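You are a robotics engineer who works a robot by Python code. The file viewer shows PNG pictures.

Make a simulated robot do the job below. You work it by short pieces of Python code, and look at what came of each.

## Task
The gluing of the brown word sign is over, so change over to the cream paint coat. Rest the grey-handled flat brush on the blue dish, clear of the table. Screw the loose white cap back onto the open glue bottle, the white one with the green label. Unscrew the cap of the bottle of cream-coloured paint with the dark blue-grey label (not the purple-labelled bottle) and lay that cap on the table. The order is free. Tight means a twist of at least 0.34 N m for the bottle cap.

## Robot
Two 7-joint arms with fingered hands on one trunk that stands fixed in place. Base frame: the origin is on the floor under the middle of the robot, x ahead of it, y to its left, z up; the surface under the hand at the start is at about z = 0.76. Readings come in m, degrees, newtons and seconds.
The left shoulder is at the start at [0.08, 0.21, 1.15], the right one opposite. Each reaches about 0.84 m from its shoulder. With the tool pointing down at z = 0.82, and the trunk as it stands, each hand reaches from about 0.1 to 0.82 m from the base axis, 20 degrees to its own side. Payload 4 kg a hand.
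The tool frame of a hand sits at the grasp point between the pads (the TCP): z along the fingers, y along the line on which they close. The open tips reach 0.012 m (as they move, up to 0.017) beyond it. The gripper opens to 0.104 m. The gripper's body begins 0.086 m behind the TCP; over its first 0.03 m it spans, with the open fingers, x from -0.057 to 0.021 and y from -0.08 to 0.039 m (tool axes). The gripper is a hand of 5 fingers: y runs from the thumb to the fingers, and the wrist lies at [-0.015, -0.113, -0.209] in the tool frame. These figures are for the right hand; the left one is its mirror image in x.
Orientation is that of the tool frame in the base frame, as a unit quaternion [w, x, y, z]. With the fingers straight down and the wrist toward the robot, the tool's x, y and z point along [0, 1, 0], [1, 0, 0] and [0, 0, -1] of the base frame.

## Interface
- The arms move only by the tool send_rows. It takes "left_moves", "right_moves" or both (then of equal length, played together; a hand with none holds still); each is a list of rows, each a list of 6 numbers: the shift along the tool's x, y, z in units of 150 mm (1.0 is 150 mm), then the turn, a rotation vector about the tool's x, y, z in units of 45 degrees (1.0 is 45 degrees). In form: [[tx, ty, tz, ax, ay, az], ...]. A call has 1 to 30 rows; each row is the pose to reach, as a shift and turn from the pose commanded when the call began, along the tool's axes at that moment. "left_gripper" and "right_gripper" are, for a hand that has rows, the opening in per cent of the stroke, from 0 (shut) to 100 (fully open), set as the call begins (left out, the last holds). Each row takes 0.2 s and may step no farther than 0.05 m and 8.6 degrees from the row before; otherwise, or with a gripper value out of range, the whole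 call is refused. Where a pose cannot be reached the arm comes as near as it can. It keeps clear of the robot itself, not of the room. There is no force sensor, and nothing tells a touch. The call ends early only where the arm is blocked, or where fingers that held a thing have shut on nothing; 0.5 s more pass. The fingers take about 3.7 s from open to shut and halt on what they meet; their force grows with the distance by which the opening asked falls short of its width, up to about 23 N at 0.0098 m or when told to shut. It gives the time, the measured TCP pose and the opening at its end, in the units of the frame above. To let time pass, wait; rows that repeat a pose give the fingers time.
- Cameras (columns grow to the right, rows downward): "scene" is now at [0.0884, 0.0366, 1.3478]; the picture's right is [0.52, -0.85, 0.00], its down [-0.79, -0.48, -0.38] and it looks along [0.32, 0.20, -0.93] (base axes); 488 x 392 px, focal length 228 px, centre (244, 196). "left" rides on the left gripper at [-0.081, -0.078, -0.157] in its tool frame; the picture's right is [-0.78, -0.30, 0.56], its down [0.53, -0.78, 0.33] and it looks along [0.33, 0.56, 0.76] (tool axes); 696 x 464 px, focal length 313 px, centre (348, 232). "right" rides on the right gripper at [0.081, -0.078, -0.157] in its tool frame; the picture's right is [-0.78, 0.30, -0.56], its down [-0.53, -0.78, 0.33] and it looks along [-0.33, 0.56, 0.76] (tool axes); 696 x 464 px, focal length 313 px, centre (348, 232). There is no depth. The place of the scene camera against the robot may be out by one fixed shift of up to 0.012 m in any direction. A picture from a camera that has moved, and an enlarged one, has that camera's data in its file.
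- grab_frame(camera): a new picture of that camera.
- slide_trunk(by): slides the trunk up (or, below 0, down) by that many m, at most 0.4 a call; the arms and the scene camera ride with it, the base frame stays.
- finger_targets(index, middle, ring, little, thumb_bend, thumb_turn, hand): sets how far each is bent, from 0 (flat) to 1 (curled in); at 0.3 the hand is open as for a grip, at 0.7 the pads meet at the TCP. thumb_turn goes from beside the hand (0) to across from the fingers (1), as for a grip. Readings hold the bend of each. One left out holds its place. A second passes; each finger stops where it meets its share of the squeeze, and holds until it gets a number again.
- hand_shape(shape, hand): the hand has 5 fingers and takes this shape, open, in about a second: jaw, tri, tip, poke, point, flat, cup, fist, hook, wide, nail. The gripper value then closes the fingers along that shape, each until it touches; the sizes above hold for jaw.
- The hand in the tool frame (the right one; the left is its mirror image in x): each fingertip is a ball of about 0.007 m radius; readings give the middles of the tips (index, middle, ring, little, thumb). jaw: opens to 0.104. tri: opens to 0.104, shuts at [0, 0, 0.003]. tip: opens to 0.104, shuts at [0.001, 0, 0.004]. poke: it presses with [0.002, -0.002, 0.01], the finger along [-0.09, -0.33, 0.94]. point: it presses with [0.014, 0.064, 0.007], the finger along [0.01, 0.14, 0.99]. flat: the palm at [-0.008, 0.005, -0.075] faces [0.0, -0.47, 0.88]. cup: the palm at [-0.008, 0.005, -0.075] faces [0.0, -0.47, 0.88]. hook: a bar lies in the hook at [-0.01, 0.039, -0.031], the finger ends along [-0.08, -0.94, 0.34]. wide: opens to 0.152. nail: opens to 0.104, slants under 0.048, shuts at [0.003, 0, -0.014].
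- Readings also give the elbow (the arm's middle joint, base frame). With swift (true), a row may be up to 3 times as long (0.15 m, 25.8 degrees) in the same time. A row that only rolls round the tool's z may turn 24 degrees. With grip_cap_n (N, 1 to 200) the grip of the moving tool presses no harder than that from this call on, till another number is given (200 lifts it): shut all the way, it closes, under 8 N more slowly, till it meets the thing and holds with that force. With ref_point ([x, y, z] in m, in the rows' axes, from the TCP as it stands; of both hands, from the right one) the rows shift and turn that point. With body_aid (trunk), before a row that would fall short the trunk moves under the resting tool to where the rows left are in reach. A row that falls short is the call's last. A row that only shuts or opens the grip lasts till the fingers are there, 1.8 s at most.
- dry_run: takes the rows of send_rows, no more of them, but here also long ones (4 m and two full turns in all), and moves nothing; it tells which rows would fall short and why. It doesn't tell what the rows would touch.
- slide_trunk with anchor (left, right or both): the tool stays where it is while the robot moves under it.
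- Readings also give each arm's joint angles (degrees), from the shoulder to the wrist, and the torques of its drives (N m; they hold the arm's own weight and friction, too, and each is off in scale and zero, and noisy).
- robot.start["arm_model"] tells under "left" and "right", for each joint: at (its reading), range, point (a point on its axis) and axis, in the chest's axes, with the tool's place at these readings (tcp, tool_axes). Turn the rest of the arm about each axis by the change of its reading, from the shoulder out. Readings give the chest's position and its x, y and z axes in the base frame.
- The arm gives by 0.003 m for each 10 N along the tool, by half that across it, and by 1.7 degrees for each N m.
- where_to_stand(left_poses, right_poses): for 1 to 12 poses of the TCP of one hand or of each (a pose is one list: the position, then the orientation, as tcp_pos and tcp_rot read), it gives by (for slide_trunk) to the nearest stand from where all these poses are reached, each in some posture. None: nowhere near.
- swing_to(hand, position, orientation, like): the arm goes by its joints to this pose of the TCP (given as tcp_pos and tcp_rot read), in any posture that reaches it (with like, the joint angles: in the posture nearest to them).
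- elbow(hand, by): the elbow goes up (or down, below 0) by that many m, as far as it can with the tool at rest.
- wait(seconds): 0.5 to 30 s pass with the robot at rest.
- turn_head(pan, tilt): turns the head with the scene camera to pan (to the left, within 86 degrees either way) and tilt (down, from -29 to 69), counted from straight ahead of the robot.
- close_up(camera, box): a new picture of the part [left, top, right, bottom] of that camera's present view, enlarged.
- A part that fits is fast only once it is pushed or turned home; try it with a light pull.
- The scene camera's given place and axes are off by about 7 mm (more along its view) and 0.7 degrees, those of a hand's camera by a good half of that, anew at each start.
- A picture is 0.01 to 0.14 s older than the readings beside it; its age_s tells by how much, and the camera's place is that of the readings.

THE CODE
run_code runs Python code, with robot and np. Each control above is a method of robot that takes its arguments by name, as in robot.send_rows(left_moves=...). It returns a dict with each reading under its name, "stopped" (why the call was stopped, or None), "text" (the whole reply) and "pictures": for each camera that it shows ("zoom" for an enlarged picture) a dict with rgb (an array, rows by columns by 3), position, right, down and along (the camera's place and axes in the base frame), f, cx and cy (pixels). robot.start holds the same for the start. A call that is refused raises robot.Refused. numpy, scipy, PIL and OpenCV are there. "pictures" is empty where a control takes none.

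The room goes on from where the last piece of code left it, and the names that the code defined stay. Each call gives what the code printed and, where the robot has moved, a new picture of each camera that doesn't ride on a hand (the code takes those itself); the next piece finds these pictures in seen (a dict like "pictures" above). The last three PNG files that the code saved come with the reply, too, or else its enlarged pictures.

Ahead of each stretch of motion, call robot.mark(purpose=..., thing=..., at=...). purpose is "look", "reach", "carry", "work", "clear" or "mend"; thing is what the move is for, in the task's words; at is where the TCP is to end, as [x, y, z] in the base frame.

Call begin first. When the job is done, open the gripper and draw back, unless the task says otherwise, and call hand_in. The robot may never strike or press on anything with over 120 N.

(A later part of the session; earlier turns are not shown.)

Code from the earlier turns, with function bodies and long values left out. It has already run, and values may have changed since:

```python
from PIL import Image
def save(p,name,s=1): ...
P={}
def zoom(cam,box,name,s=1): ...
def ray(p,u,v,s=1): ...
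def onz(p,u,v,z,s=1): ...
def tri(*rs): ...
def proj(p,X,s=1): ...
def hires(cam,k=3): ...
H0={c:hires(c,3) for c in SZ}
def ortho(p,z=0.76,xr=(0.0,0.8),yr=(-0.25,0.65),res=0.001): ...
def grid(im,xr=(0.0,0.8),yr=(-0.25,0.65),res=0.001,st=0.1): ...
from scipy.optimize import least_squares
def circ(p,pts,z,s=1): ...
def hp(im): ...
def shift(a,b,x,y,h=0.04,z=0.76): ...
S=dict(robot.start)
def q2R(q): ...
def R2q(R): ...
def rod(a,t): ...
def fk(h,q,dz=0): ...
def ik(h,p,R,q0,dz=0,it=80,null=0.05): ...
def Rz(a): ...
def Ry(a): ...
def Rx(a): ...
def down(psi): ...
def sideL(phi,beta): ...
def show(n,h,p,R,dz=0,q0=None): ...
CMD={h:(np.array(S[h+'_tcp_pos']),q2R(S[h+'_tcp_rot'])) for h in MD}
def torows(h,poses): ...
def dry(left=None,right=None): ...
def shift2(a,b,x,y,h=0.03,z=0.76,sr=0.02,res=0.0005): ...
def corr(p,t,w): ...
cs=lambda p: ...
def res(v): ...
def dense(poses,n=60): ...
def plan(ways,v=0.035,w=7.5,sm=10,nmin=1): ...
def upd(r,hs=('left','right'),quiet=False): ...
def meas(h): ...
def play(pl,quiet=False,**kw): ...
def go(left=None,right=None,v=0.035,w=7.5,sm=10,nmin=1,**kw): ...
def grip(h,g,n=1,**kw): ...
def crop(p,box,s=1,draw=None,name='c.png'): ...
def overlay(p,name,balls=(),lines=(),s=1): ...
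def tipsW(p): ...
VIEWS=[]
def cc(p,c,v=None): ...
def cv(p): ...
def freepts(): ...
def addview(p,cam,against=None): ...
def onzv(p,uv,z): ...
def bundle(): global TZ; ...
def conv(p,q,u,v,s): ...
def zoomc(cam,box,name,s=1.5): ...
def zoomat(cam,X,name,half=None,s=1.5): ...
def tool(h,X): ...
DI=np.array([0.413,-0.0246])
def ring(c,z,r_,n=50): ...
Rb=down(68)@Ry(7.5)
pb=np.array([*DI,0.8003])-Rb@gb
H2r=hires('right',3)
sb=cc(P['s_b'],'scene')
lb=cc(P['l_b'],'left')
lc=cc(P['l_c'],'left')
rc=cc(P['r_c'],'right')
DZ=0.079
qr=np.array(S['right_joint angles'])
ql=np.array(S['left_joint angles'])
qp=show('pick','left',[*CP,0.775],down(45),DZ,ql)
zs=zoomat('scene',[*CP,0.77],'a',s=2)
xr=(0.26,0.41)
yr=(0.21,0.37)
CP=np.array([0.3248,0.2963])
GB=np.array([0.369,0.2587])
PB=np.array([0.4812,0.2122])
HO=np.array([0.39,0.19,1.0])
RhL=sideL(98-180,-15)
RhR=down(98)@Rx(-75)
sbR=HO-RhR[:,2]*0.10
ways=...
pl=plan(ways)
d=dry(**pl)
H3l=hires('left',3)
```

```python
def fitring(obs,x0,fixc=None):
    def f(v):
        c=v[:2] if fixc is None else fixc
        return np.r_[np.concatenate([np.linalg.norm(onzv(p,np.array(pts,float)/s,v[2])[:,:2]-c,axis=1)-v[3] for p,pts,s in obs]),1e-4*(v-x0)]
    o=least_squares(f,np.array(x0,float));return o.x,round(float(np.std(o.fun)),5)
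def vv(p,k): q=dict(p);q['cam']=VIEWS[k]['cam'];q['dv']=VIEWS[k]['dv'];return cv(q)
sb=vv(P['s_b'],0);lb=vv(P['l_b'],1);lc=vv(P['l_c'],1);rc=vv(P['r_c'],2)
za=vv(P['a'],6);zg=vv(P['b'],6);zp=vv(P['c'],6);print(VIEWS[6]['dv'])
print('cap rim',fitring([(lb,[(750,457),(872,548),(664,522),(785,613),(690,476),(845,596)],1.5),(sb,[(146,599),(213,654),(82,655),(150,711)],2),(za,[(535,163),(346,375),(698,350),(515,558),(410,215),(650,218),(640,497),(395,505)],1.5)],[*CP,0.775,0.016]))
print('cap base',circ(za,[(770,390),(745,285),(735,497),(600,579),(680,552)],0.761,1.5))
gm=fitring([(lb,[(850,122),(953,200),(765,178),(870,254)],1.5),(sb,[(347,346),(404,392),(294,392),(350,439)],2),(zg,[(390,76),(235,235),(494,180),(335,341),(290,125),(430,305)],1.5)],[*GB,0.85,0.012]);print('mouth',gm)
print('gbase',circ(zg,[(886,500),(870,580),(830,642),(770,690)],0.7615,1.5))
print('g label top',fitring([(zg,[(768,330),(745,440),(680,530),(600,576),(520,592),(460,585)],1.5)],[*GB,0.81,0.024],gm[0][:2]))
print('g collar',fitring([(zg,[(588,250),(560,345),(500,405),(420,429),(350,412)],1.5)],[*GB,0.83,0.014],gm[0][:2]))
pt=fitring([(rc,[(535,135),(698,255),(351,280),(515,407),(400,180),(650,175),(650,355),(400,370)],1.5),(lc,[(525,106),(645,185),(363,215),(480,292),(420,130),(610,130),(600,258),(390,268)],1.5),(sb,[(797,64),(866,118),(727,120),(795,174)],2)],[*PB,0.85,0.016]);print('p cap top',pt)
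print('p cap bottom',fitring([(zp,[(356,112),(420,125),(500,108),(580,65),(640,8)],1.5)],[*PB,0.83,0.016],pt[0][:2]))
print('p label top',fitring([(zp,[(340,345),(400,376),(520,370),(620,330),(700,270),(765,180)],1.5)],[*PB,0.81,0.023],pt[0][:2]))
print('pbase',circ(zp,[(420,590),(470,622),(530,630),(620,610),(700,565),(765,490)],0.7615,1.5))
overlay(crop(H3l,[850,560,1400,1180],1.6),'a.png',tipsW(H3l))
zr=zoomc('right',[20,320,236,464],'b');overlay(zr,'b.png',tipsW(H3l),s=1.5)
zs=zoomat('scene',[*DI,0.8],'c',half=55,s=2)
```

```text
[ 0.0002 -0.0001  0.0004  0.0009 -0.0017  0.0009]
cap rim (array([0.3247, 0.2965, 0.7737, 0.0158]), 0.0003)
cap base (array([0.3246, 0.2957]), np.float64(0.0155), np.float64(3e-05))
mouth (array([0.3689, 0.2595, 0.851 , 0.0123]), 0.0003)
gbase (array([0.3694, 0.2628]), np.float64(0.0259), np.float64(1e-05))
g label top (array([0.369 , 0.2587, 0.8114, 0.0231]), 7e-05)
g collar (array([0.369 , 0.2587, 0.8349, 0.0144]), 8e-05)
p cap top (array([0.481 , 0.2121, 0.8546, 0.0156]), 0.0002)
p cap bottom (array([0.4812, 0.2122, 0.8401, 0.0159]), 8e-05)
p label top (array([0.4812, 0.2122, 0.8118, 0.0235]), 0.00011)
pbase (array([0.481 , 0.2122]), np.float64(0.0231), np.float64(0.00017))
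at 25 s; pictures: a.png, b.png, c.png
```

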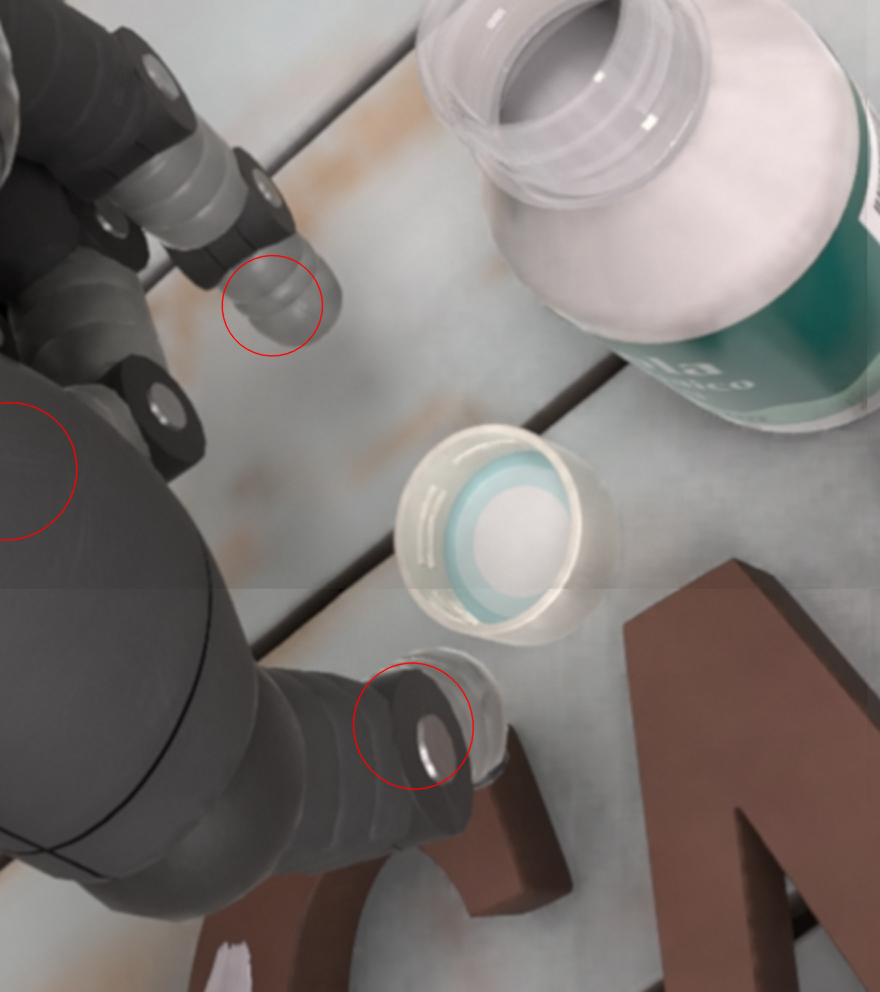

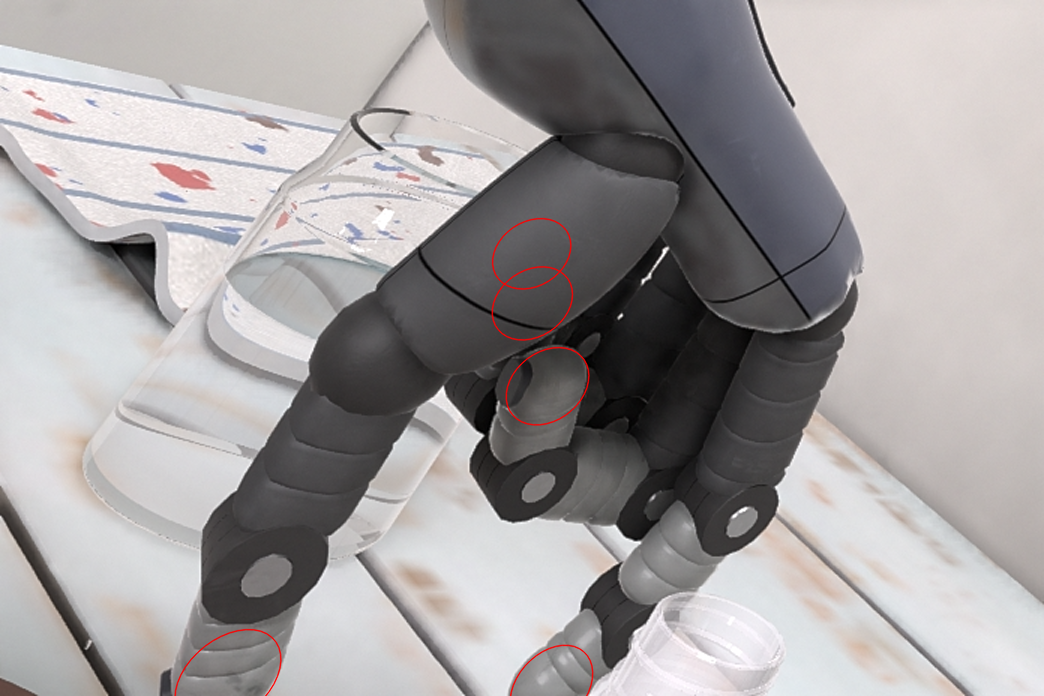

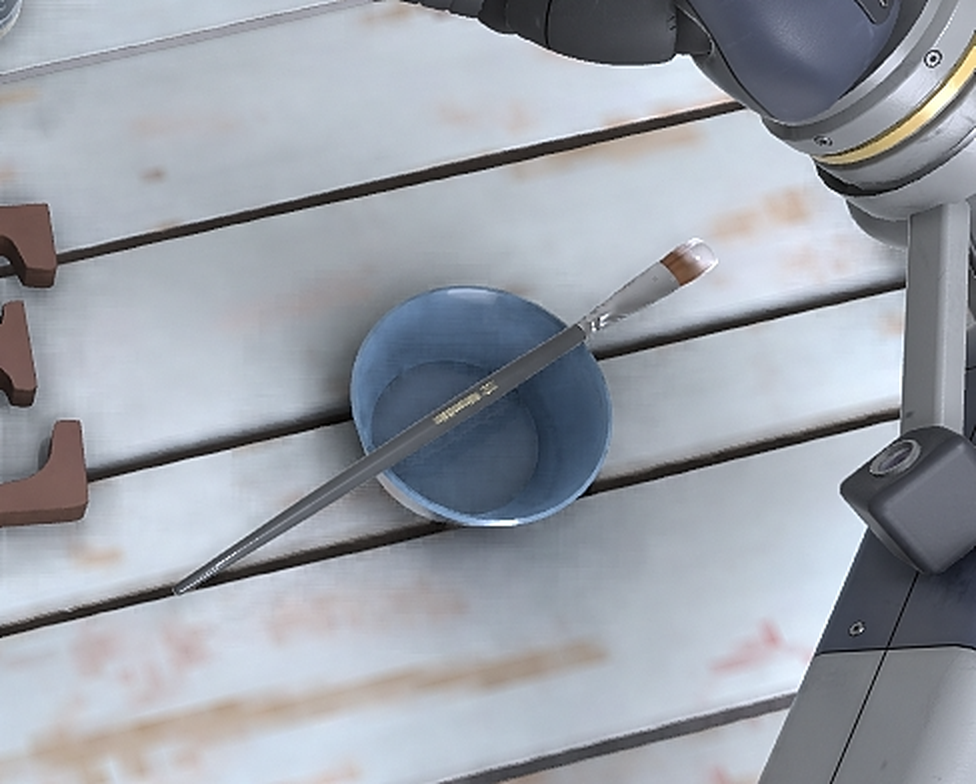

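```python
CP=np.array([0.3247,0.2962]);GB=np.array([0.369,0.2592]);PB=np.array([0.481,0.2121])
pc=np.array([CP[0]+0.0007,CP[1]+0.0011,0.7742])
robot.mark(purpose='reach',thing='loose white cap',at=list(pc))
r=go(left=[(pc+[0,0,0.022],down(33)),(pc,down(33))],v=0.012,left_gripper=40);print(r['left_fingertips'])
za=zoomc('left',[290,200,440,380],'a')
```

```text
t 26.1 left [0.3244 0.2945 0.7757] dp mm [-1.  -2.8  1.5] drot [ 0.1  -0.05  0.18] w 0.0418 q [77.8, -39.2, -32.3, 116.1, -7.2, -46.6, -21.4] tau [-0.51, -2.52, -1.65, 6.19, 0.06, 0.5, -0.01] bend [0.54, 0.93, 0.95, 0.96, 0.54, 1.0] elb [0.0277, 0.0168, 1.0112] chest 1.2302
[[0.0004, 0.0273, 0.0049], [0.0091, -0.0035, -0.047], [0.0255, -0.0069, -0.0544], [0.036, -0.0073, -0.0608], [0.0001, -0.0291, 0.0029]]
at 26 s; pictures: scene, a.png
```

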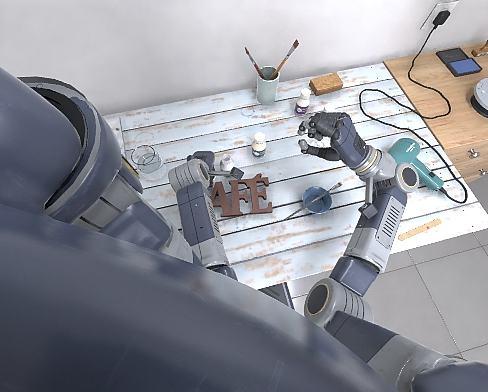

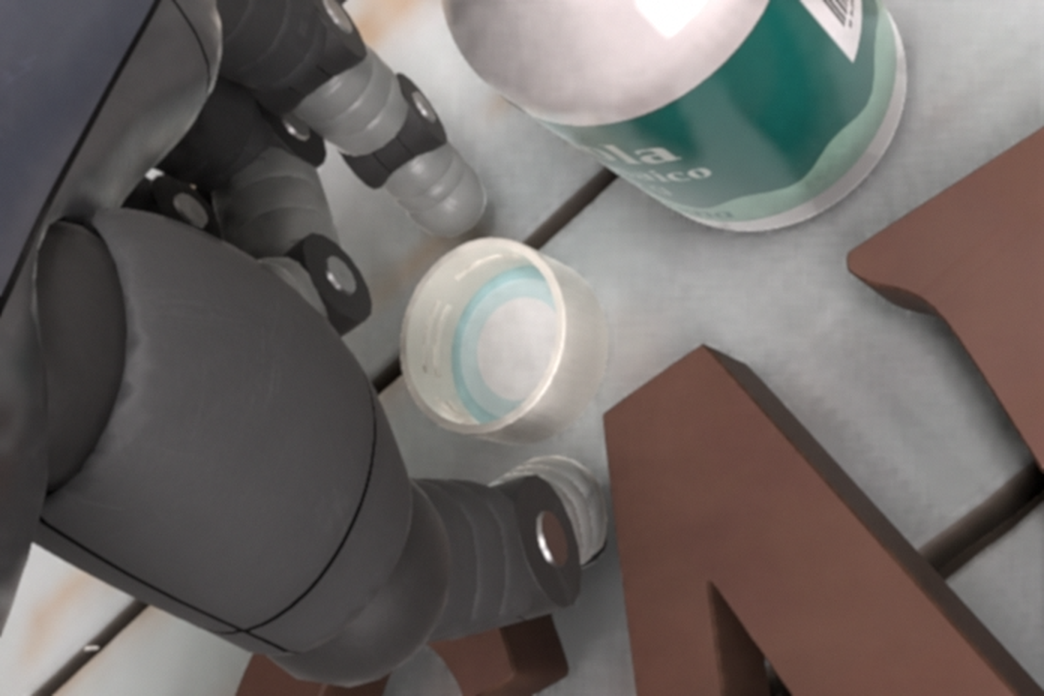

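```python
pts=[(492,237),(401,343),(567,325),(477,435),(430,268),(545,262),(540,402),(425,408)]
for z in (0.772,0.774,0.776):
    c=circ(za,pts,z,1.5);print(z,c,tool('left',[*c[0],z]))
c=circ(za,[(609,345),(595,290),(590,408),(525,446),(560,434)],0.761,1.5);print(c,tool('left',[*c[0],0.761]))
for z in (0.766,0.768,0.77): print('index end ball',z,tool('left',onz(za,449,199,z,1.5)),'thumb',tool('left',onz(za,563,515,z,1.5)))
```

```text
0.772 (array([0.3259, 0.2958]), np.float64(0.0159), np.float64(0.00025)) [0.0003 0.002  0.0037]
0.774 (array([0.3256, 0.2944]), np.float64(0.0157), np.float64(0.00025)) [-0.0007  0.001   0.0017]
0.776 (array([0.3253, 0.293 ]), np.float64(0.0155), np.float64(0.00025)) [-0.0017 -0.     -0.0003]
(array([0.3255, 0.2939]), np.float64(0.0156), np.float64(0.00011)) [-0.0011  0.0005  0.0147]
index end ball 0.766 [0.0006 0.0308 0.0098] thumb [ 0.0002 -0.0281  0.0097]
index end ball 0.768 [-0.0003  0.0295  0.0078] thumb [-0.0008 -0.0287  0.0076]
index end ball 0.77 [-0.0013  0.0281  0.0057] thumb [-0.0017 -0.0293  0.0056]
at 26 s; pictures: none, as the robot has not moved
```

```python
pc2=pc+np.array([0.0005,-0.0003,-0.0008])
r=play({'left':[(pc2,down(33))]*4},left_gripper=0,grip_cap_n=6);print(r['left_fingertips'])
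za=zoomc('left',[290,200,440,380],'a')
if 0.026<S['left_width']<0.035:
    robot.mark(purpose='carry',thing='loose white cap',at=list(HO))
    r=go(left=[(pc2+[0,0,0.05],down(33))],v=0.014);print(r['left_fingertips'])
    zb=zoomc('left',[290,200,440,380],'b')
    zr=zoomc('right',[20,360,176,464],'c')
```

```text
t 28.0 left [0.3244 0.2938 0.7755] dp mm [-1.5 -3.2  2.1] drot [ 0.1  -0.05  0.18] w 0.0289 q [77.9, -39.2, -32.5, 115.9, -7.4, -46.4, -21.2] tau [-0.1, -2.21, -1.51, 5.65, 0.17, 0.53, -0.09] bend [0.59, 0.99, 1.0, 1.0, 0.59, 1.0] elb [0.0277, 0.0168, 1.0112] chest 1.2302
[[-0.0002, 0.0204, 0.0043], [0.0097, -0.0041, -0.0564], [0.0245, -0.0067, -0.0638], [0.036, -0.0074, -0.0686], [0.0004, -0.0213, 0.0035]]
t 29.4 left [0.3255 0.295  0.8257] dp mm [-0.4 -2.   2.3] drot [ 0.1  -0.05  0.18] w 0.0289 q [78.5, -39.5, -37.2, 124.8, -11.4, -55.7, -18.8] tau [0.13, -2.04, -1.66, 5.68, 0.17, 0.44, -0.04] bend [0.59, 1.0, 1.0, 1.0, 0.59, 1.0] elb [0.0257, 0.0136, 1.0104] chest 1.2302
[[-0.0002, 0.0204, 0.0043], [0.0089, -0.0027, -0.0591], [0.0248, -0.0037, -0.0657], [0.0371, -0.005, -0.0699], [0.0004, -0.0213, 0.0035]]
at 29 s; pictures: scene, a.png, b.png, c.png
```

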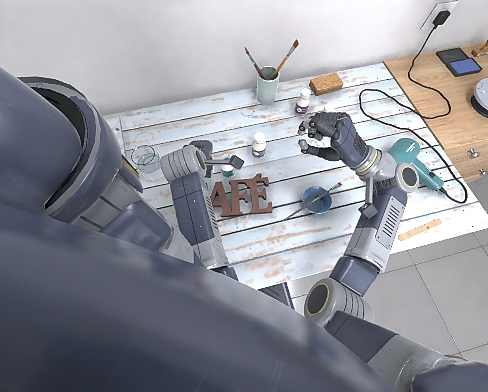

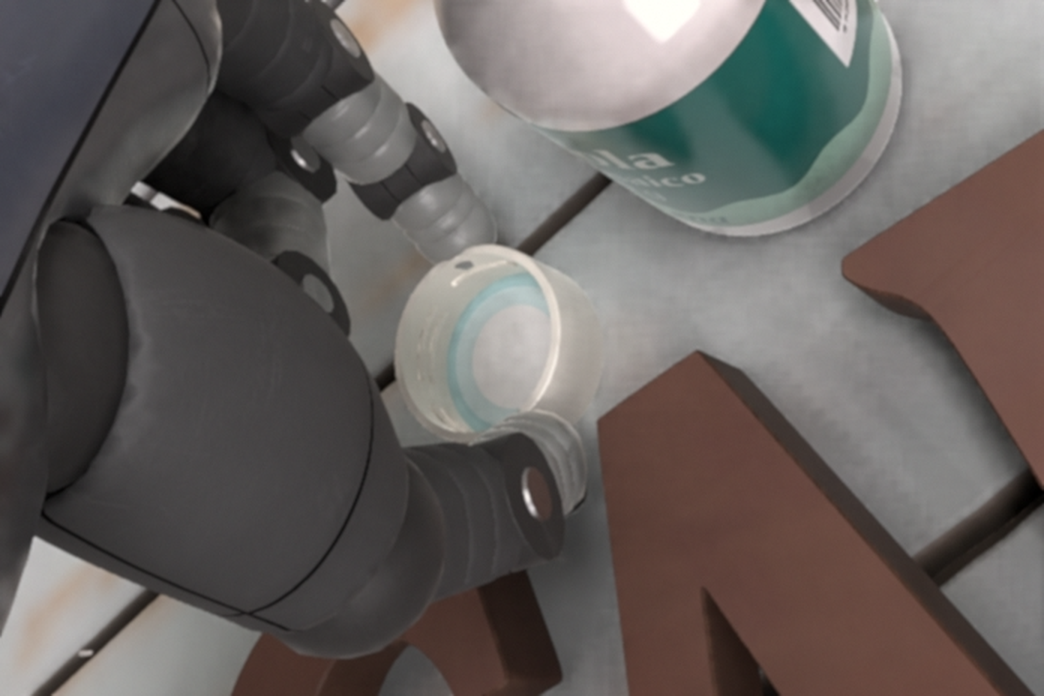

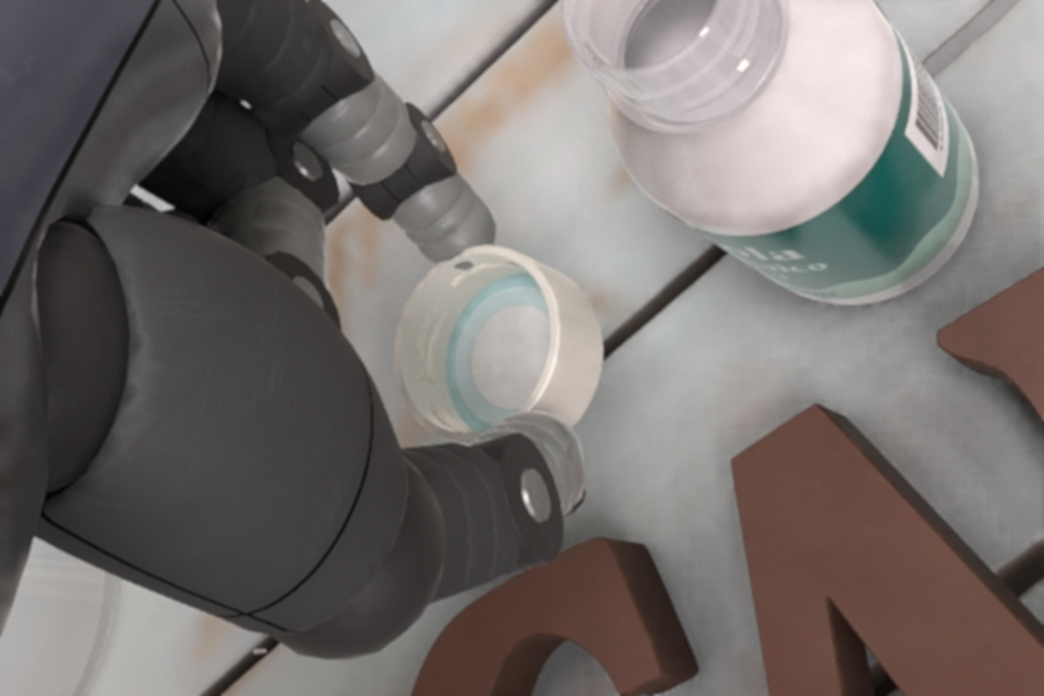

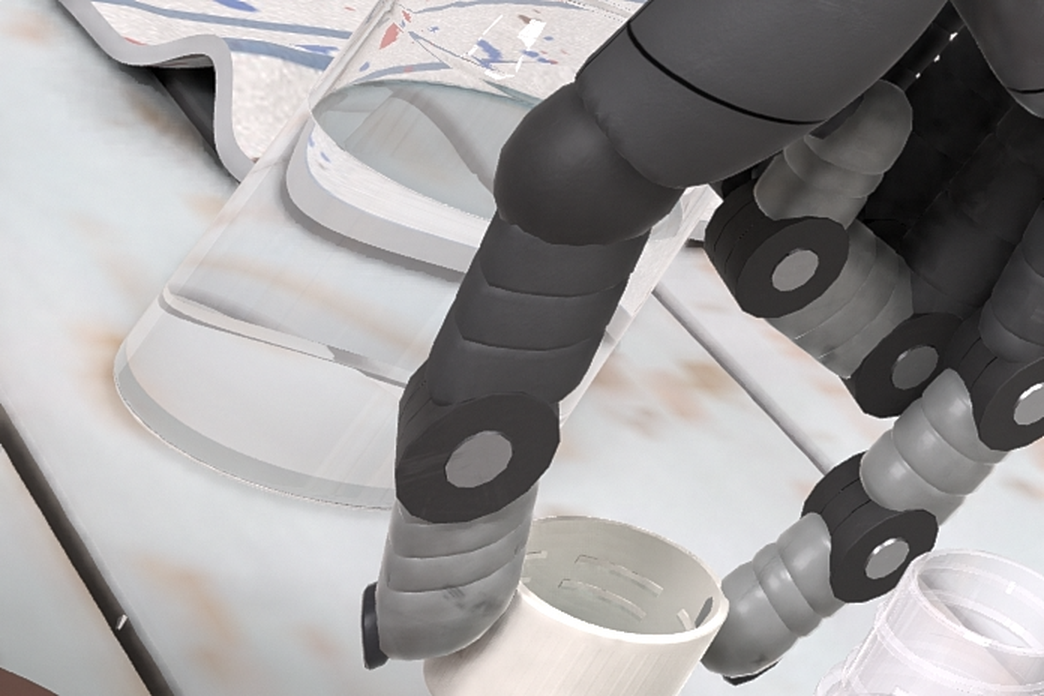

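```python
ways=dict(left=[(pc2+[0,0,0.125],down(33)@Ry(-10)),(HO,RhL)],right=[(HO-RhR[:,2]*0.052,RhR)])
pl=plan(ways);print(len(pl['left']))
d=dry(**pl)
if 'every row is in reach' in d['text']:
    robot.mark(purpose='carry',thing='loose white cap',at=list(HO))
    r=upd(robot.hand_shape(shape='tri',hand='right'),['right']);print(r['right_fingertips'])
    r=play(pl,right_gripper=44);print(r['right_fingertips'])
    cw=meas('left')[0]+meas('left')[1]@[0,0,0.016]
    zl=zoomat('left',cw,'a',half=100);zr=zoomat('right',cw,'b',half=100);zs=zoomat('scene',cw,'c',s=2)
```

```text
17
every row is in reach
left fingertips at the last pose, as now bent (base frame): [[0.41, 0.186, 1.003], [0.378, 0.241, 0.978], [0.377, 0.243, 0.961], [0.376, 0.245, 0.948], [0.368, 0.181, 1.003]]
right fingertips at the last pose, as now bent (base frame): [[0.395, 0.13, 1.033], [0.412, 0.095, 1.022], [0.429, 0.088, 1.021], [0.442, 0.083, 1.022], [0.397, 0.121, 1.002]]
t 30.3 right [0.4038 0.0925 1.0257] dp mm [ 0.4 -1.8 -0.2] drot [ 0.25  0.16 -0.08] w 0.0945 q [-40.8, 22.8, 42.3, 73.2, 97.4, -96.5, -86.8] tau [-1.12, 7.51, -2.01, 5.97, 1.64, 0.22, 0.02] bend [0.32, 0.35, 0.95, 0.97, 0.35, 0.98] elb [0.1505, -0.1315, 0.9464] chest 1.2302
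[[0.0076, 0.0556, 0.0043], [-0.0089, 0.0528, 0.0044], [-0.0252, -0.0073, -0.0546], [-0.0366, -0.0086, -0.0621], [0.001, -0.0581, 0.0017]]
t 34.2 left [0.3895 0.1879 1.0034] dp mm [-0.5 -2.1  3.4] drot [ 0.21 -0.14  0.06] w 0.0279 q [83.9, -12.0, -32.9, 95.2, 95.0, -96.0, 5.1] tau [-0.2, 0.21, -0.34, 5.83, 1.09, -0.05, -0.12] bend [0.59, 1.0, 1.0, 1.0, 0.6, 1.0] elb [0.0602, 0.1306, 0.9409] chest 1.2313
t 34.2 right [0.3978 0.139  1.0128] dp mm [ 0.8 -1.3 -0.7] drot [ 0.25  0.16 -0.08] w 0.0449 q [-45.8, 23.5, 40.8, 69.6, 97.1, -90.7, -91.9] tau [-1.29, 7.74, -2.04, 6.34, 1.68, 0.14, 0.04] bend [0.52, 0.52, 0.95, 0.96, 0.53, 1.0] elb [0.1451, -0.1255, 0.9479] chest 1.2313
[[0.0076, 0.0305, 0.0042], [-0.0097, 0.03, 0.0041], [-0.0252, -0.0073, -0.0546], [-0.0375, -0.0091, -0.0614], [-0.0001, -0.0311, 0.0021]]
at 34 s; pictures: scene, a.png, b.png, c.png
```

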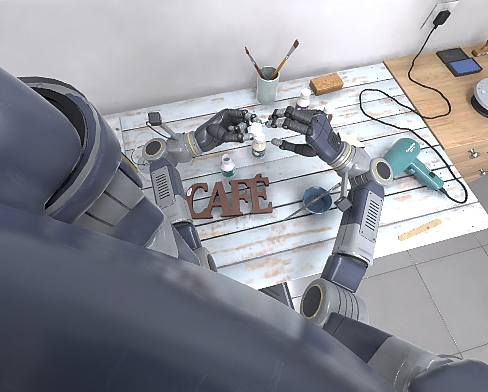

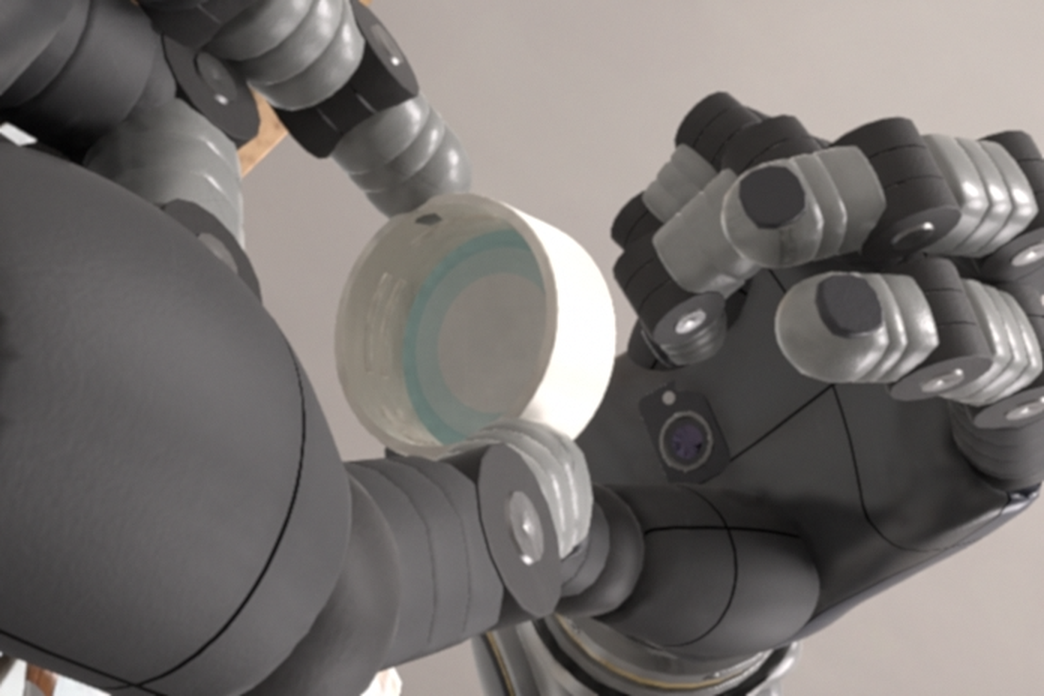

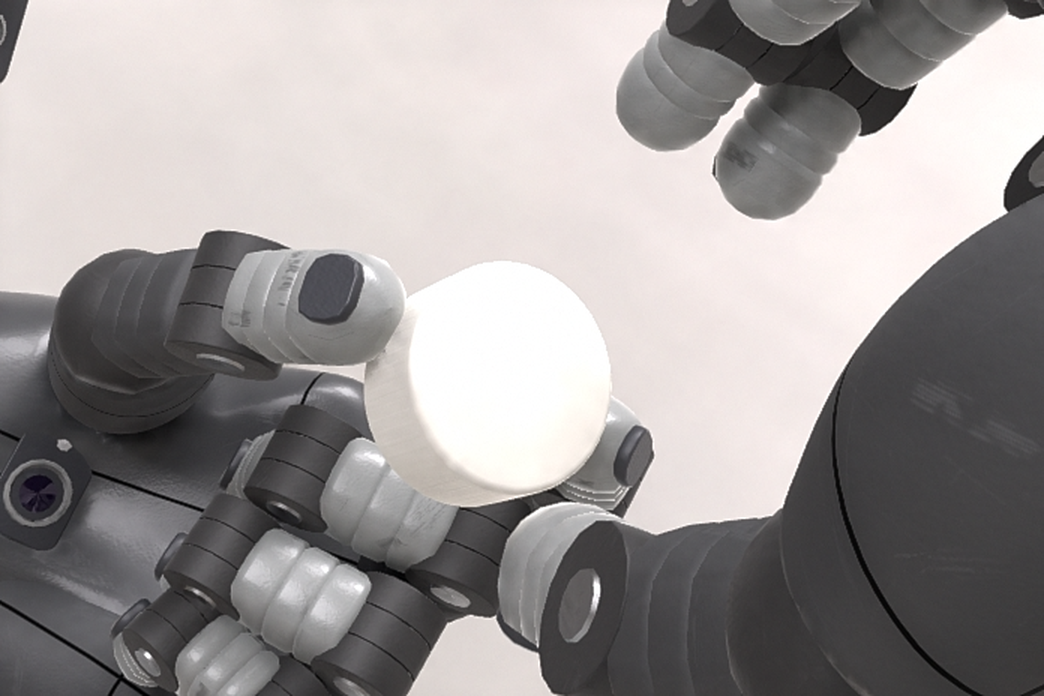

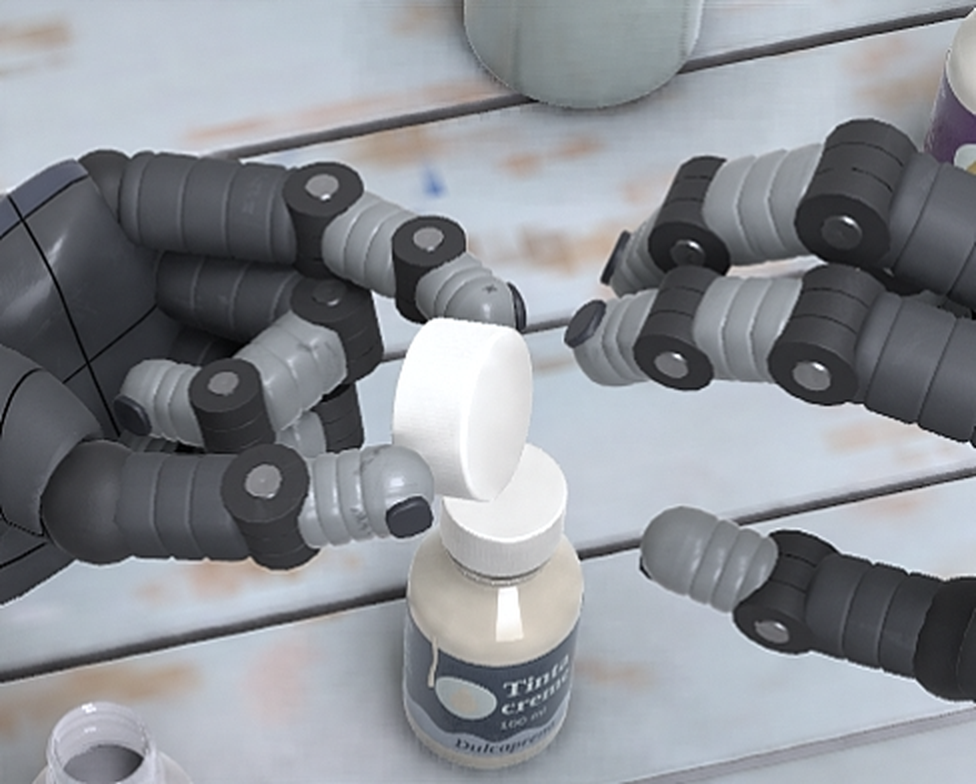

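```python
from scipy.spatial import ConvexHull
RC,HC=0.0157,0.0146
def frame(n):
    n=n/np.linalg.norm(n);a=np.cross(n,[0.6,0.1,0.3]);a/=np.linalg.norm(a);return a,np.cross(n,a),n
def caprings(c,n,N=90):
    a,b,n=frame(n);t=np.linspace(0,2*np.pi,N)[:,None];u=a*np.cos(t)+b*np.sin(t)
    return [c+n*HC/2+RC*u, c-n*(HC/2-0.001)+RC*u, c-n*HC/2+(RC-0.001)*u]   # n points to the open side
def hulld(uv,pts):
    e=ConvexHull(uv).equations;return (np.array(pts)@e[:,:2].T+e[:,2]).max(1)
def fitcap(obs,c0,n0,ts=0.0015):
    a,b,n0=frame(np.array(n0))
    def f(v):
        n=n0+a*v[3]*20+b*v[4]*20;out=[]
        for k,(p,s,sil,rim) in enumerate(obs):
            R=caprings(c0+v[:3]+v[5+3*k:8+3*k],n)
            if sil: out+=list(hulld(proj(p,np.concatenate(R),s),sil)/2)
            if rim: out+=list(hulld(proj(p,R[0],s),rim)/2)
        return np.r_[out,v[5:]/ts]
    o=least_squares(f,np.zeros(5+3*len(obs)),x_scale=0.001,diff_step=None);v=o.x
    n=n0+a*v[3]*20+b*v[4]*20
    print('rms px',2*np.std(o.fun[:-3*len(obs)]),'offs mm',np.round(v[5:]*1e3,1),'sd deg',np.degrees(20*np.sqrt(np.diag(np.linalg.inv(o.jac.T@o.jac))[3:5])))
    return c0+v[:3],n/np.linalg.norm(n),v[5:].reshape(-1,3)
obs=[(zl,1.5,[(335,340),(360,258),(455,193),(520,210),(580,247),(616,335),(600,405),(360,420)],[(335,340),(360,258),(455,193),(530,229),(557,305),(540,385),(360,420),(420,457)]),
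     (zr,1.5,[(503,261),(570,285),(611,375),(590,457),(530,494),(468,507),(410,487),(365,395),(440,282),(378,446)],None),
     (zs,2,[(445,318),(498,324),(524,345),(533,390),(520,455),(483,501),(450,496),(393,410),(408,350)],None)]
pL,RL=meas('left')
c,n,off=fitcap(obs,pL+RL@[0,0,0.008],-RL[:,2])
print(c,n,'in left',tool('left',c+off[0]),RL.T@n,'in right',tool('right',c+off[1]),tool('right',c),meas('right')[1].T@n)
for (p_,s,_,_),nm,o_ in zip(obs,'abc',off): overlay(p_,nm+'.png',lines=caprings(c+o_,n),s=s)
print('R index end',tool('right',tri(ray(zl,826,326,1.5),ray(zr,668,100,1.5),ray(zs,606,346,2))[0]),'middle',tool('right',tri(ray(zl,772,218,1.5),ray(zr,769,166,1.5))[0]),'thumb',tool('right',tri(ray(zs,682,547,2),ray(zr,562,570,1.5))[0]))
```

```text
rms px 1.0060922175392568 offs mm [ 1.3  0.8  1.2 -0.8 -1.1 -0.6 -0.5  0.3 -0.6] sd deg [0.5812 0.9347]
[0.3913 0.1783 1.0027] [-0.1325  0.9559 -0.2622] in left [0.0019 0.0018 0.0089] [ 0.0069  0.002  -1.    ] in right [ 0.002  -0.0005  0.0403] [0.001  0.0004 0.0411] [-0.0009 -0.0082  1.    ]
R index end [0.0081 0.0312 0.0054] middle [-0.0097  0.0319  0.0055] thumb [ 0.0009 -0.0303  0.0033]
at 34 s; pictures: a.png, b.png, c.png
```

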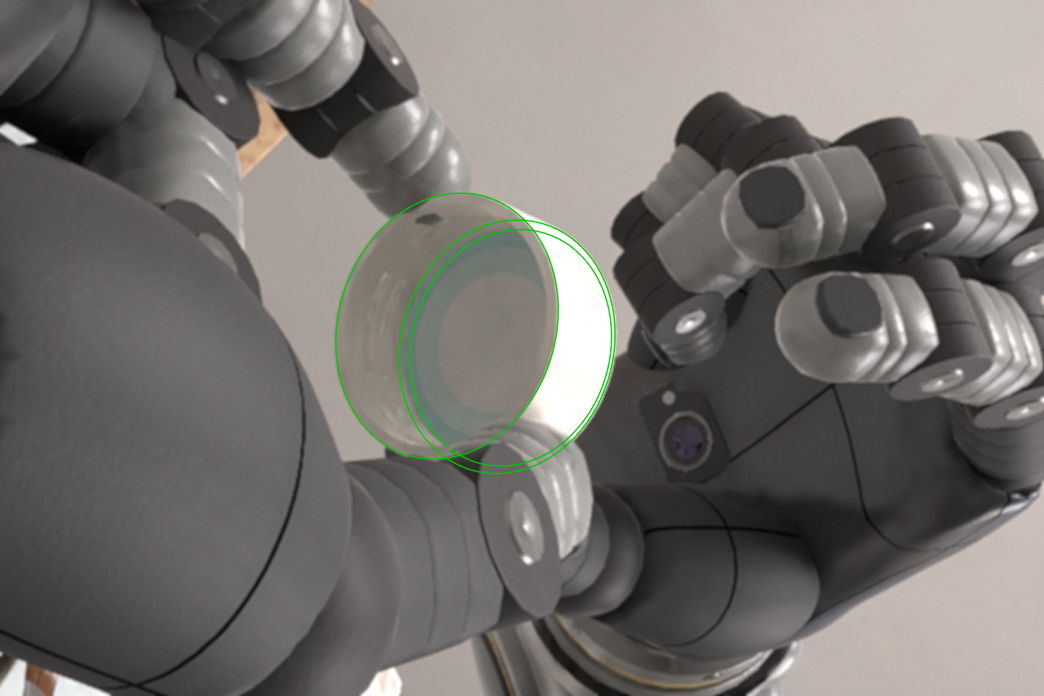

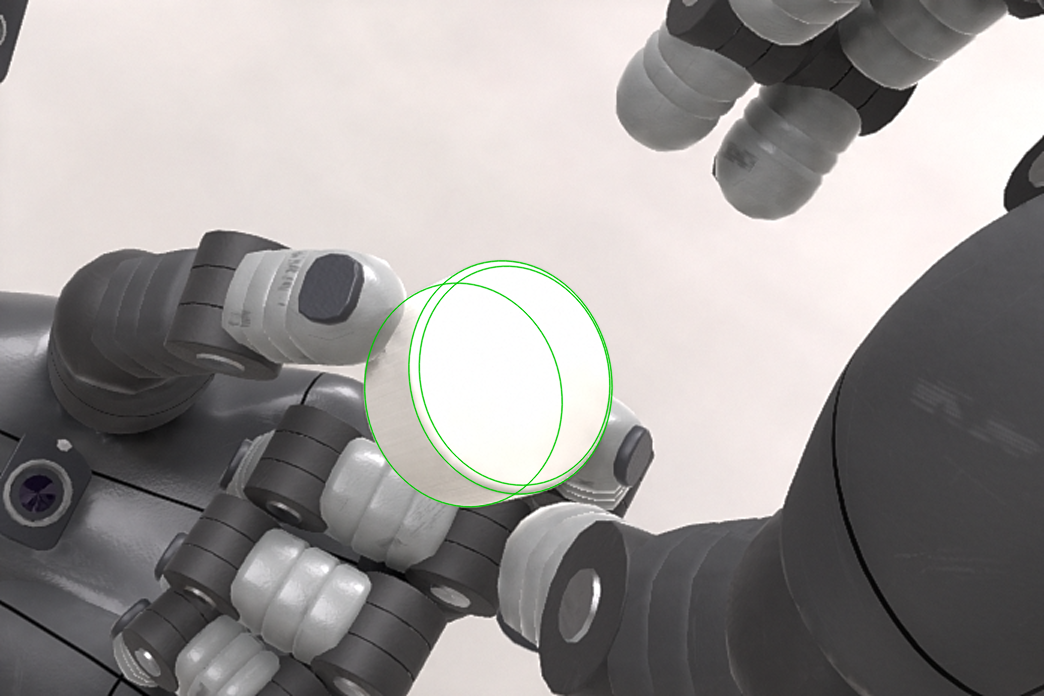

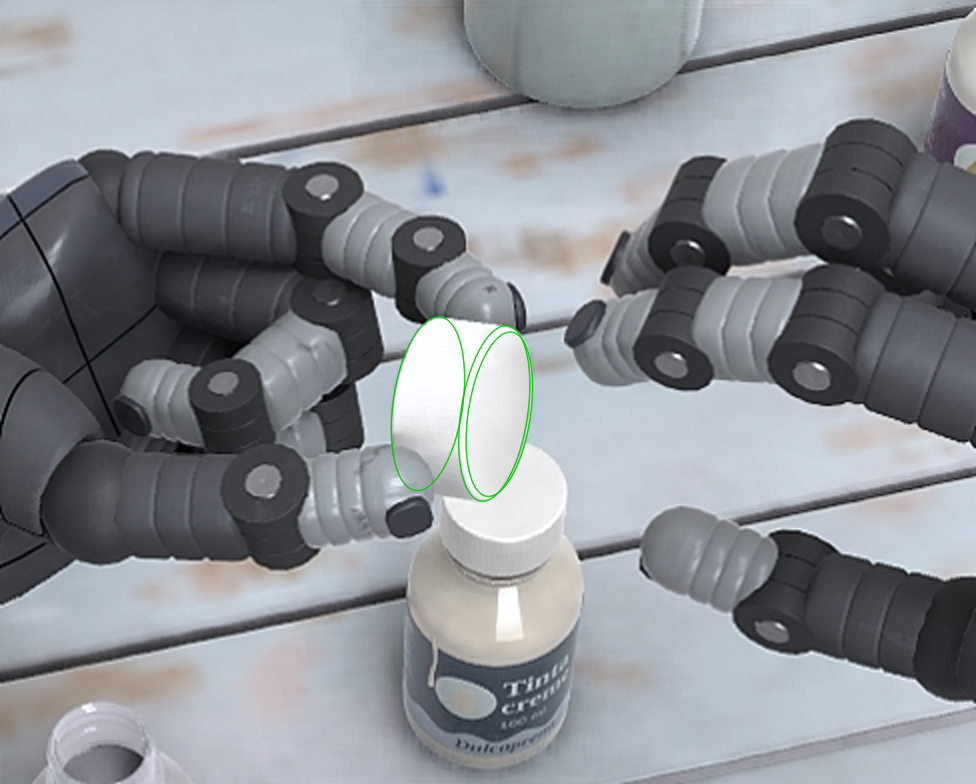

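```python
pr=CMD['right'][0]+RhR@np.array([0.0016,-0.0003,0.036])
robot.mark(purpose='reach',thing='loose white cap',at=list(pr))
r=go(right=[(pr,RhR)],v=0.012)
zs=zoomat('scene',c,'a',s=2)
r=grip('right',0,3,grip_cap_n=8);print(r['right_fingertips'],r['left_width'])
zr=zoomat('right',c,'b',half=100);zs=zoomat('scene',c,'c',s=2)
```

```text
t 35.5 right [0.3901 0.1736 1.0035] dp mm [-0.5 -0.8 -0.4] drot [0.24 0.18 0.08] w 0.0449 q [-49.3, 24.4, 39.7, 66.5, 97.3, -86.6, -95.9] tau [-1.31, 8.13, -2.09, 6.39, 1.68, 0.12, 0.03] bend [0.52, 0.52, 0.95, 0.96, 0.53, 1.0] elb [0.1426, -0.1193, 0.9511] chest 1.2313
t 37.5 right [0.3903 0.1734 1.0035] dp mm [-0.3 -1.  -0.4] drot [ 0.25  0.16 -0.08] w 0.025 q [-49.3, 24.3, 39.7, 66.5, 97.3, -86.6, -95.9] tau [-1.07, 8.18, -1.92, 6.47, 1.83, 0.08, 0.04] bend [0.61, 0.6, 1.0, 1.0, 0.6, 1.0] elb [0.1426, -0.1193, 0.9511] chest 1.2313
[[0.0088, 0.0192, 0.0047], [-0.0084, 0.02, 0.0036], [-0.025, -0.0067, -0.0634], [-0.0352, -0.0073, -0.0675], [0.0004, -0.0206, 0.0027]] 0.0284
at 38 s; pictures: scene, a.png, b.png, c.png
```

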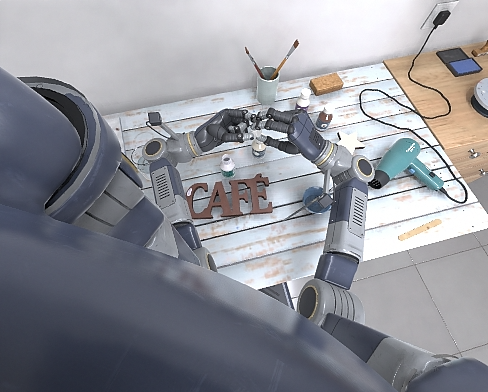

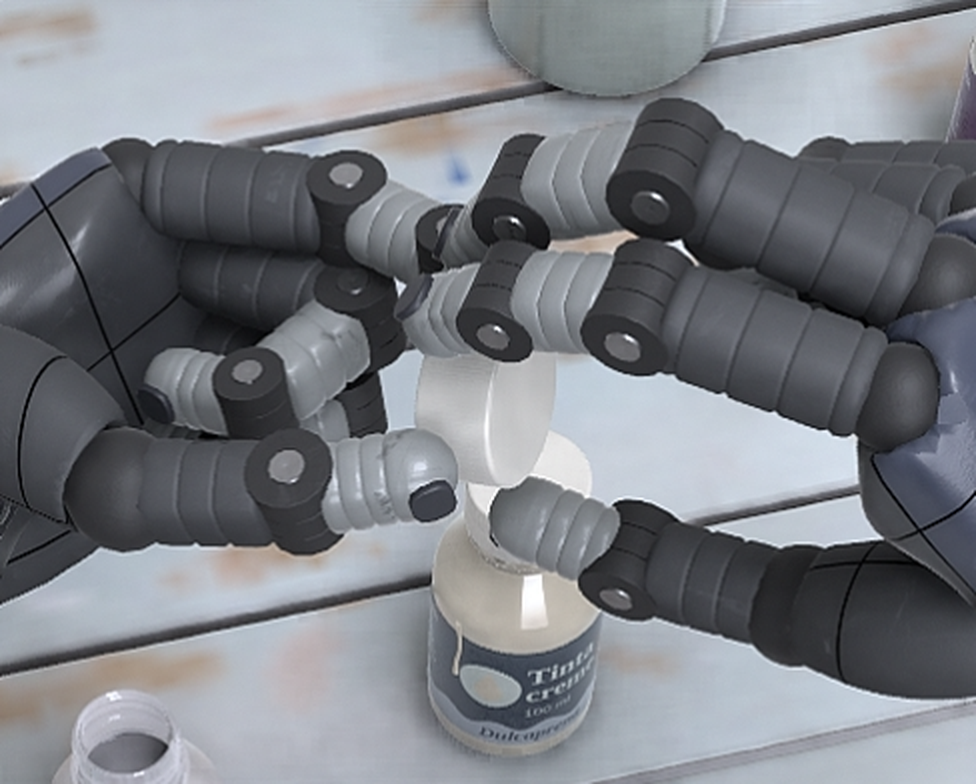

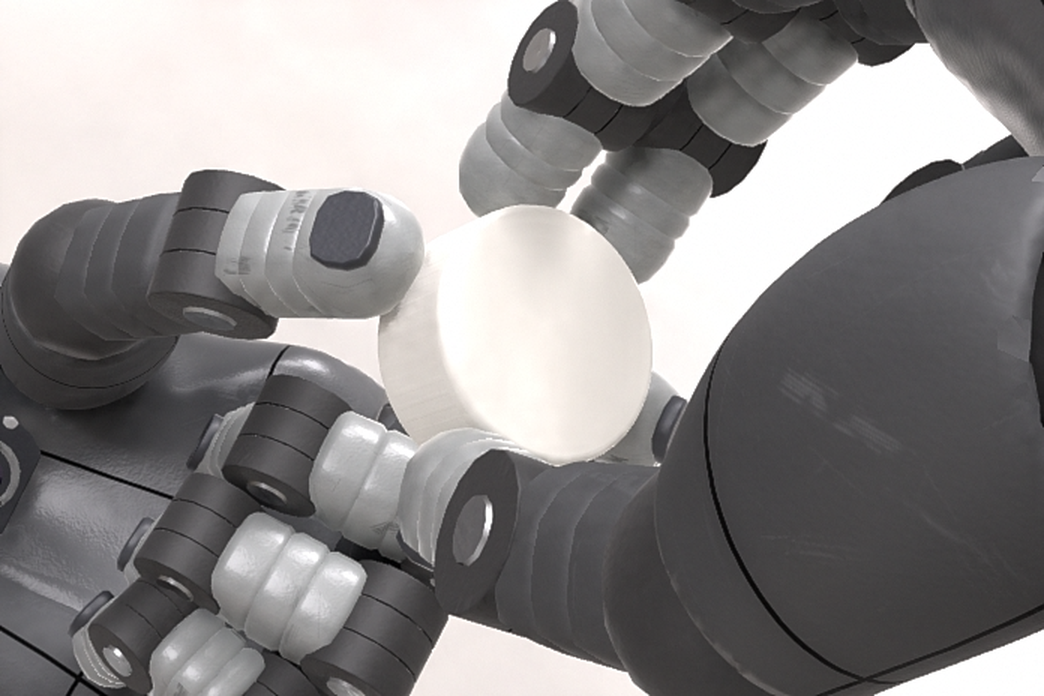

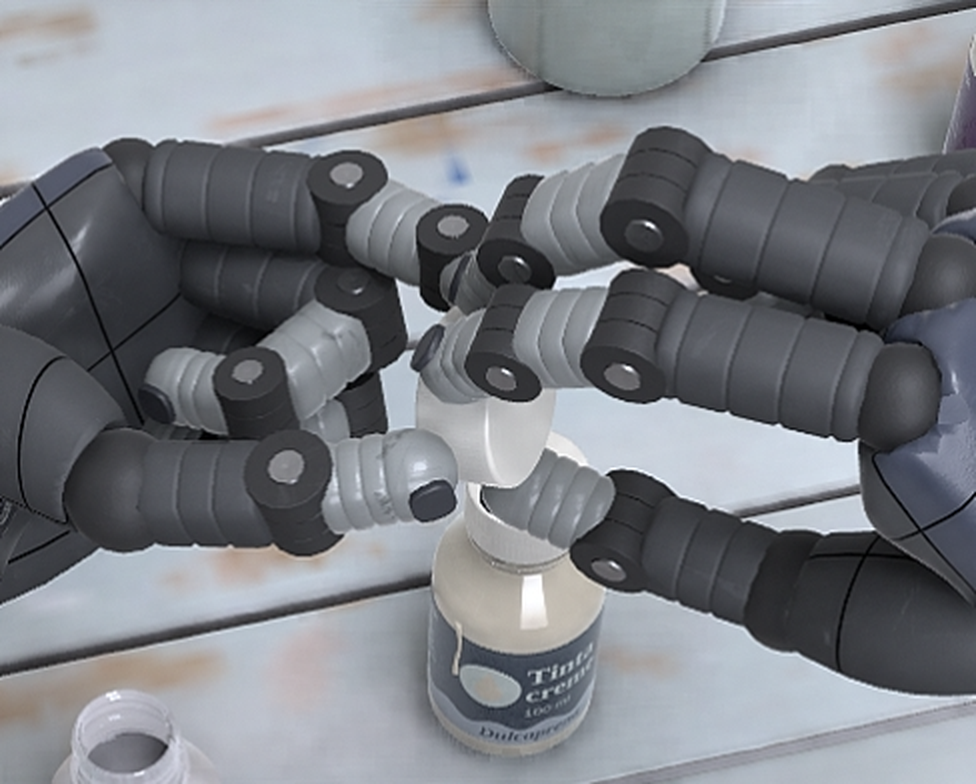

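```python
pl_=CMD['left'][0]-RhL[:,2]*0.065
robot.mark(purpose='clear',thing='loose white cap',at=list(pl_))
r=grip('left',46)
r=go(left=[(pl_,RhL)],v=0.022,left_gripper=72)
zl=zoomat('left',c,'a',half=80);zr=zoomat('right',c,'b',half=80)
zs=zoomat('scene',c,'s1',s=2)
zgl=zoomat('scene',[0.25,0.475,0.8],'s2',s=2)
Image.fromarray(np.concatenate([np.asarray(Image.open(f))[:, 200:776] for f in('s1.png','s2.png')],1)).save('c.png')
print(S['right_width'],S['right_fingertips'])
```

```text
t 39.0 left [0.3894 0.1881 1.0032] dp mm [-0.6 -1.9  3.2] drot [ 0.2  -0.01  0.16] w 0.0479 q [83.9, -12.1, -32.9, 95.3, 94.9, -96.0, 5.2] tau [-0.09, 0.18, -0.13, 5.21, 1.23, -0.1, -0.17] bend [0.51, 0.93, 0.96, 0.96, 0.52, 1.0] elb [0.0599, 0.132, 0.9445] chest 1.2313
t 41.1 left [0.3793 0.248  0.9855] dp mm [-2.  -4.2  2.3] drot [ 0.2  -0.01  0.16] w 0.0742 q [85.3, -2.4, -29.8, 85.8, 99.8, -100.5, 4.6] tau [-0.25, 1.66, 0.52, 5.63, 1.12, -0.15, -0.08] bend [0.41, 0.93, 0.95, 0.96, 0.41, 1.0] elb [0.0675, 0.1764, 0.9318] chest 1.2313
0.025 [[0.0088, 0.0192, 0.0047], [-0.0084, 0.02, 0.0036], [-0.0242, -0.0049, -0.0643], [-0.0372, -0.0062, -0.07], [0.0004, -0.0206, 0.0027]]
at 41 s; pictures: scene, s1.png, s2.png, c.png
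```

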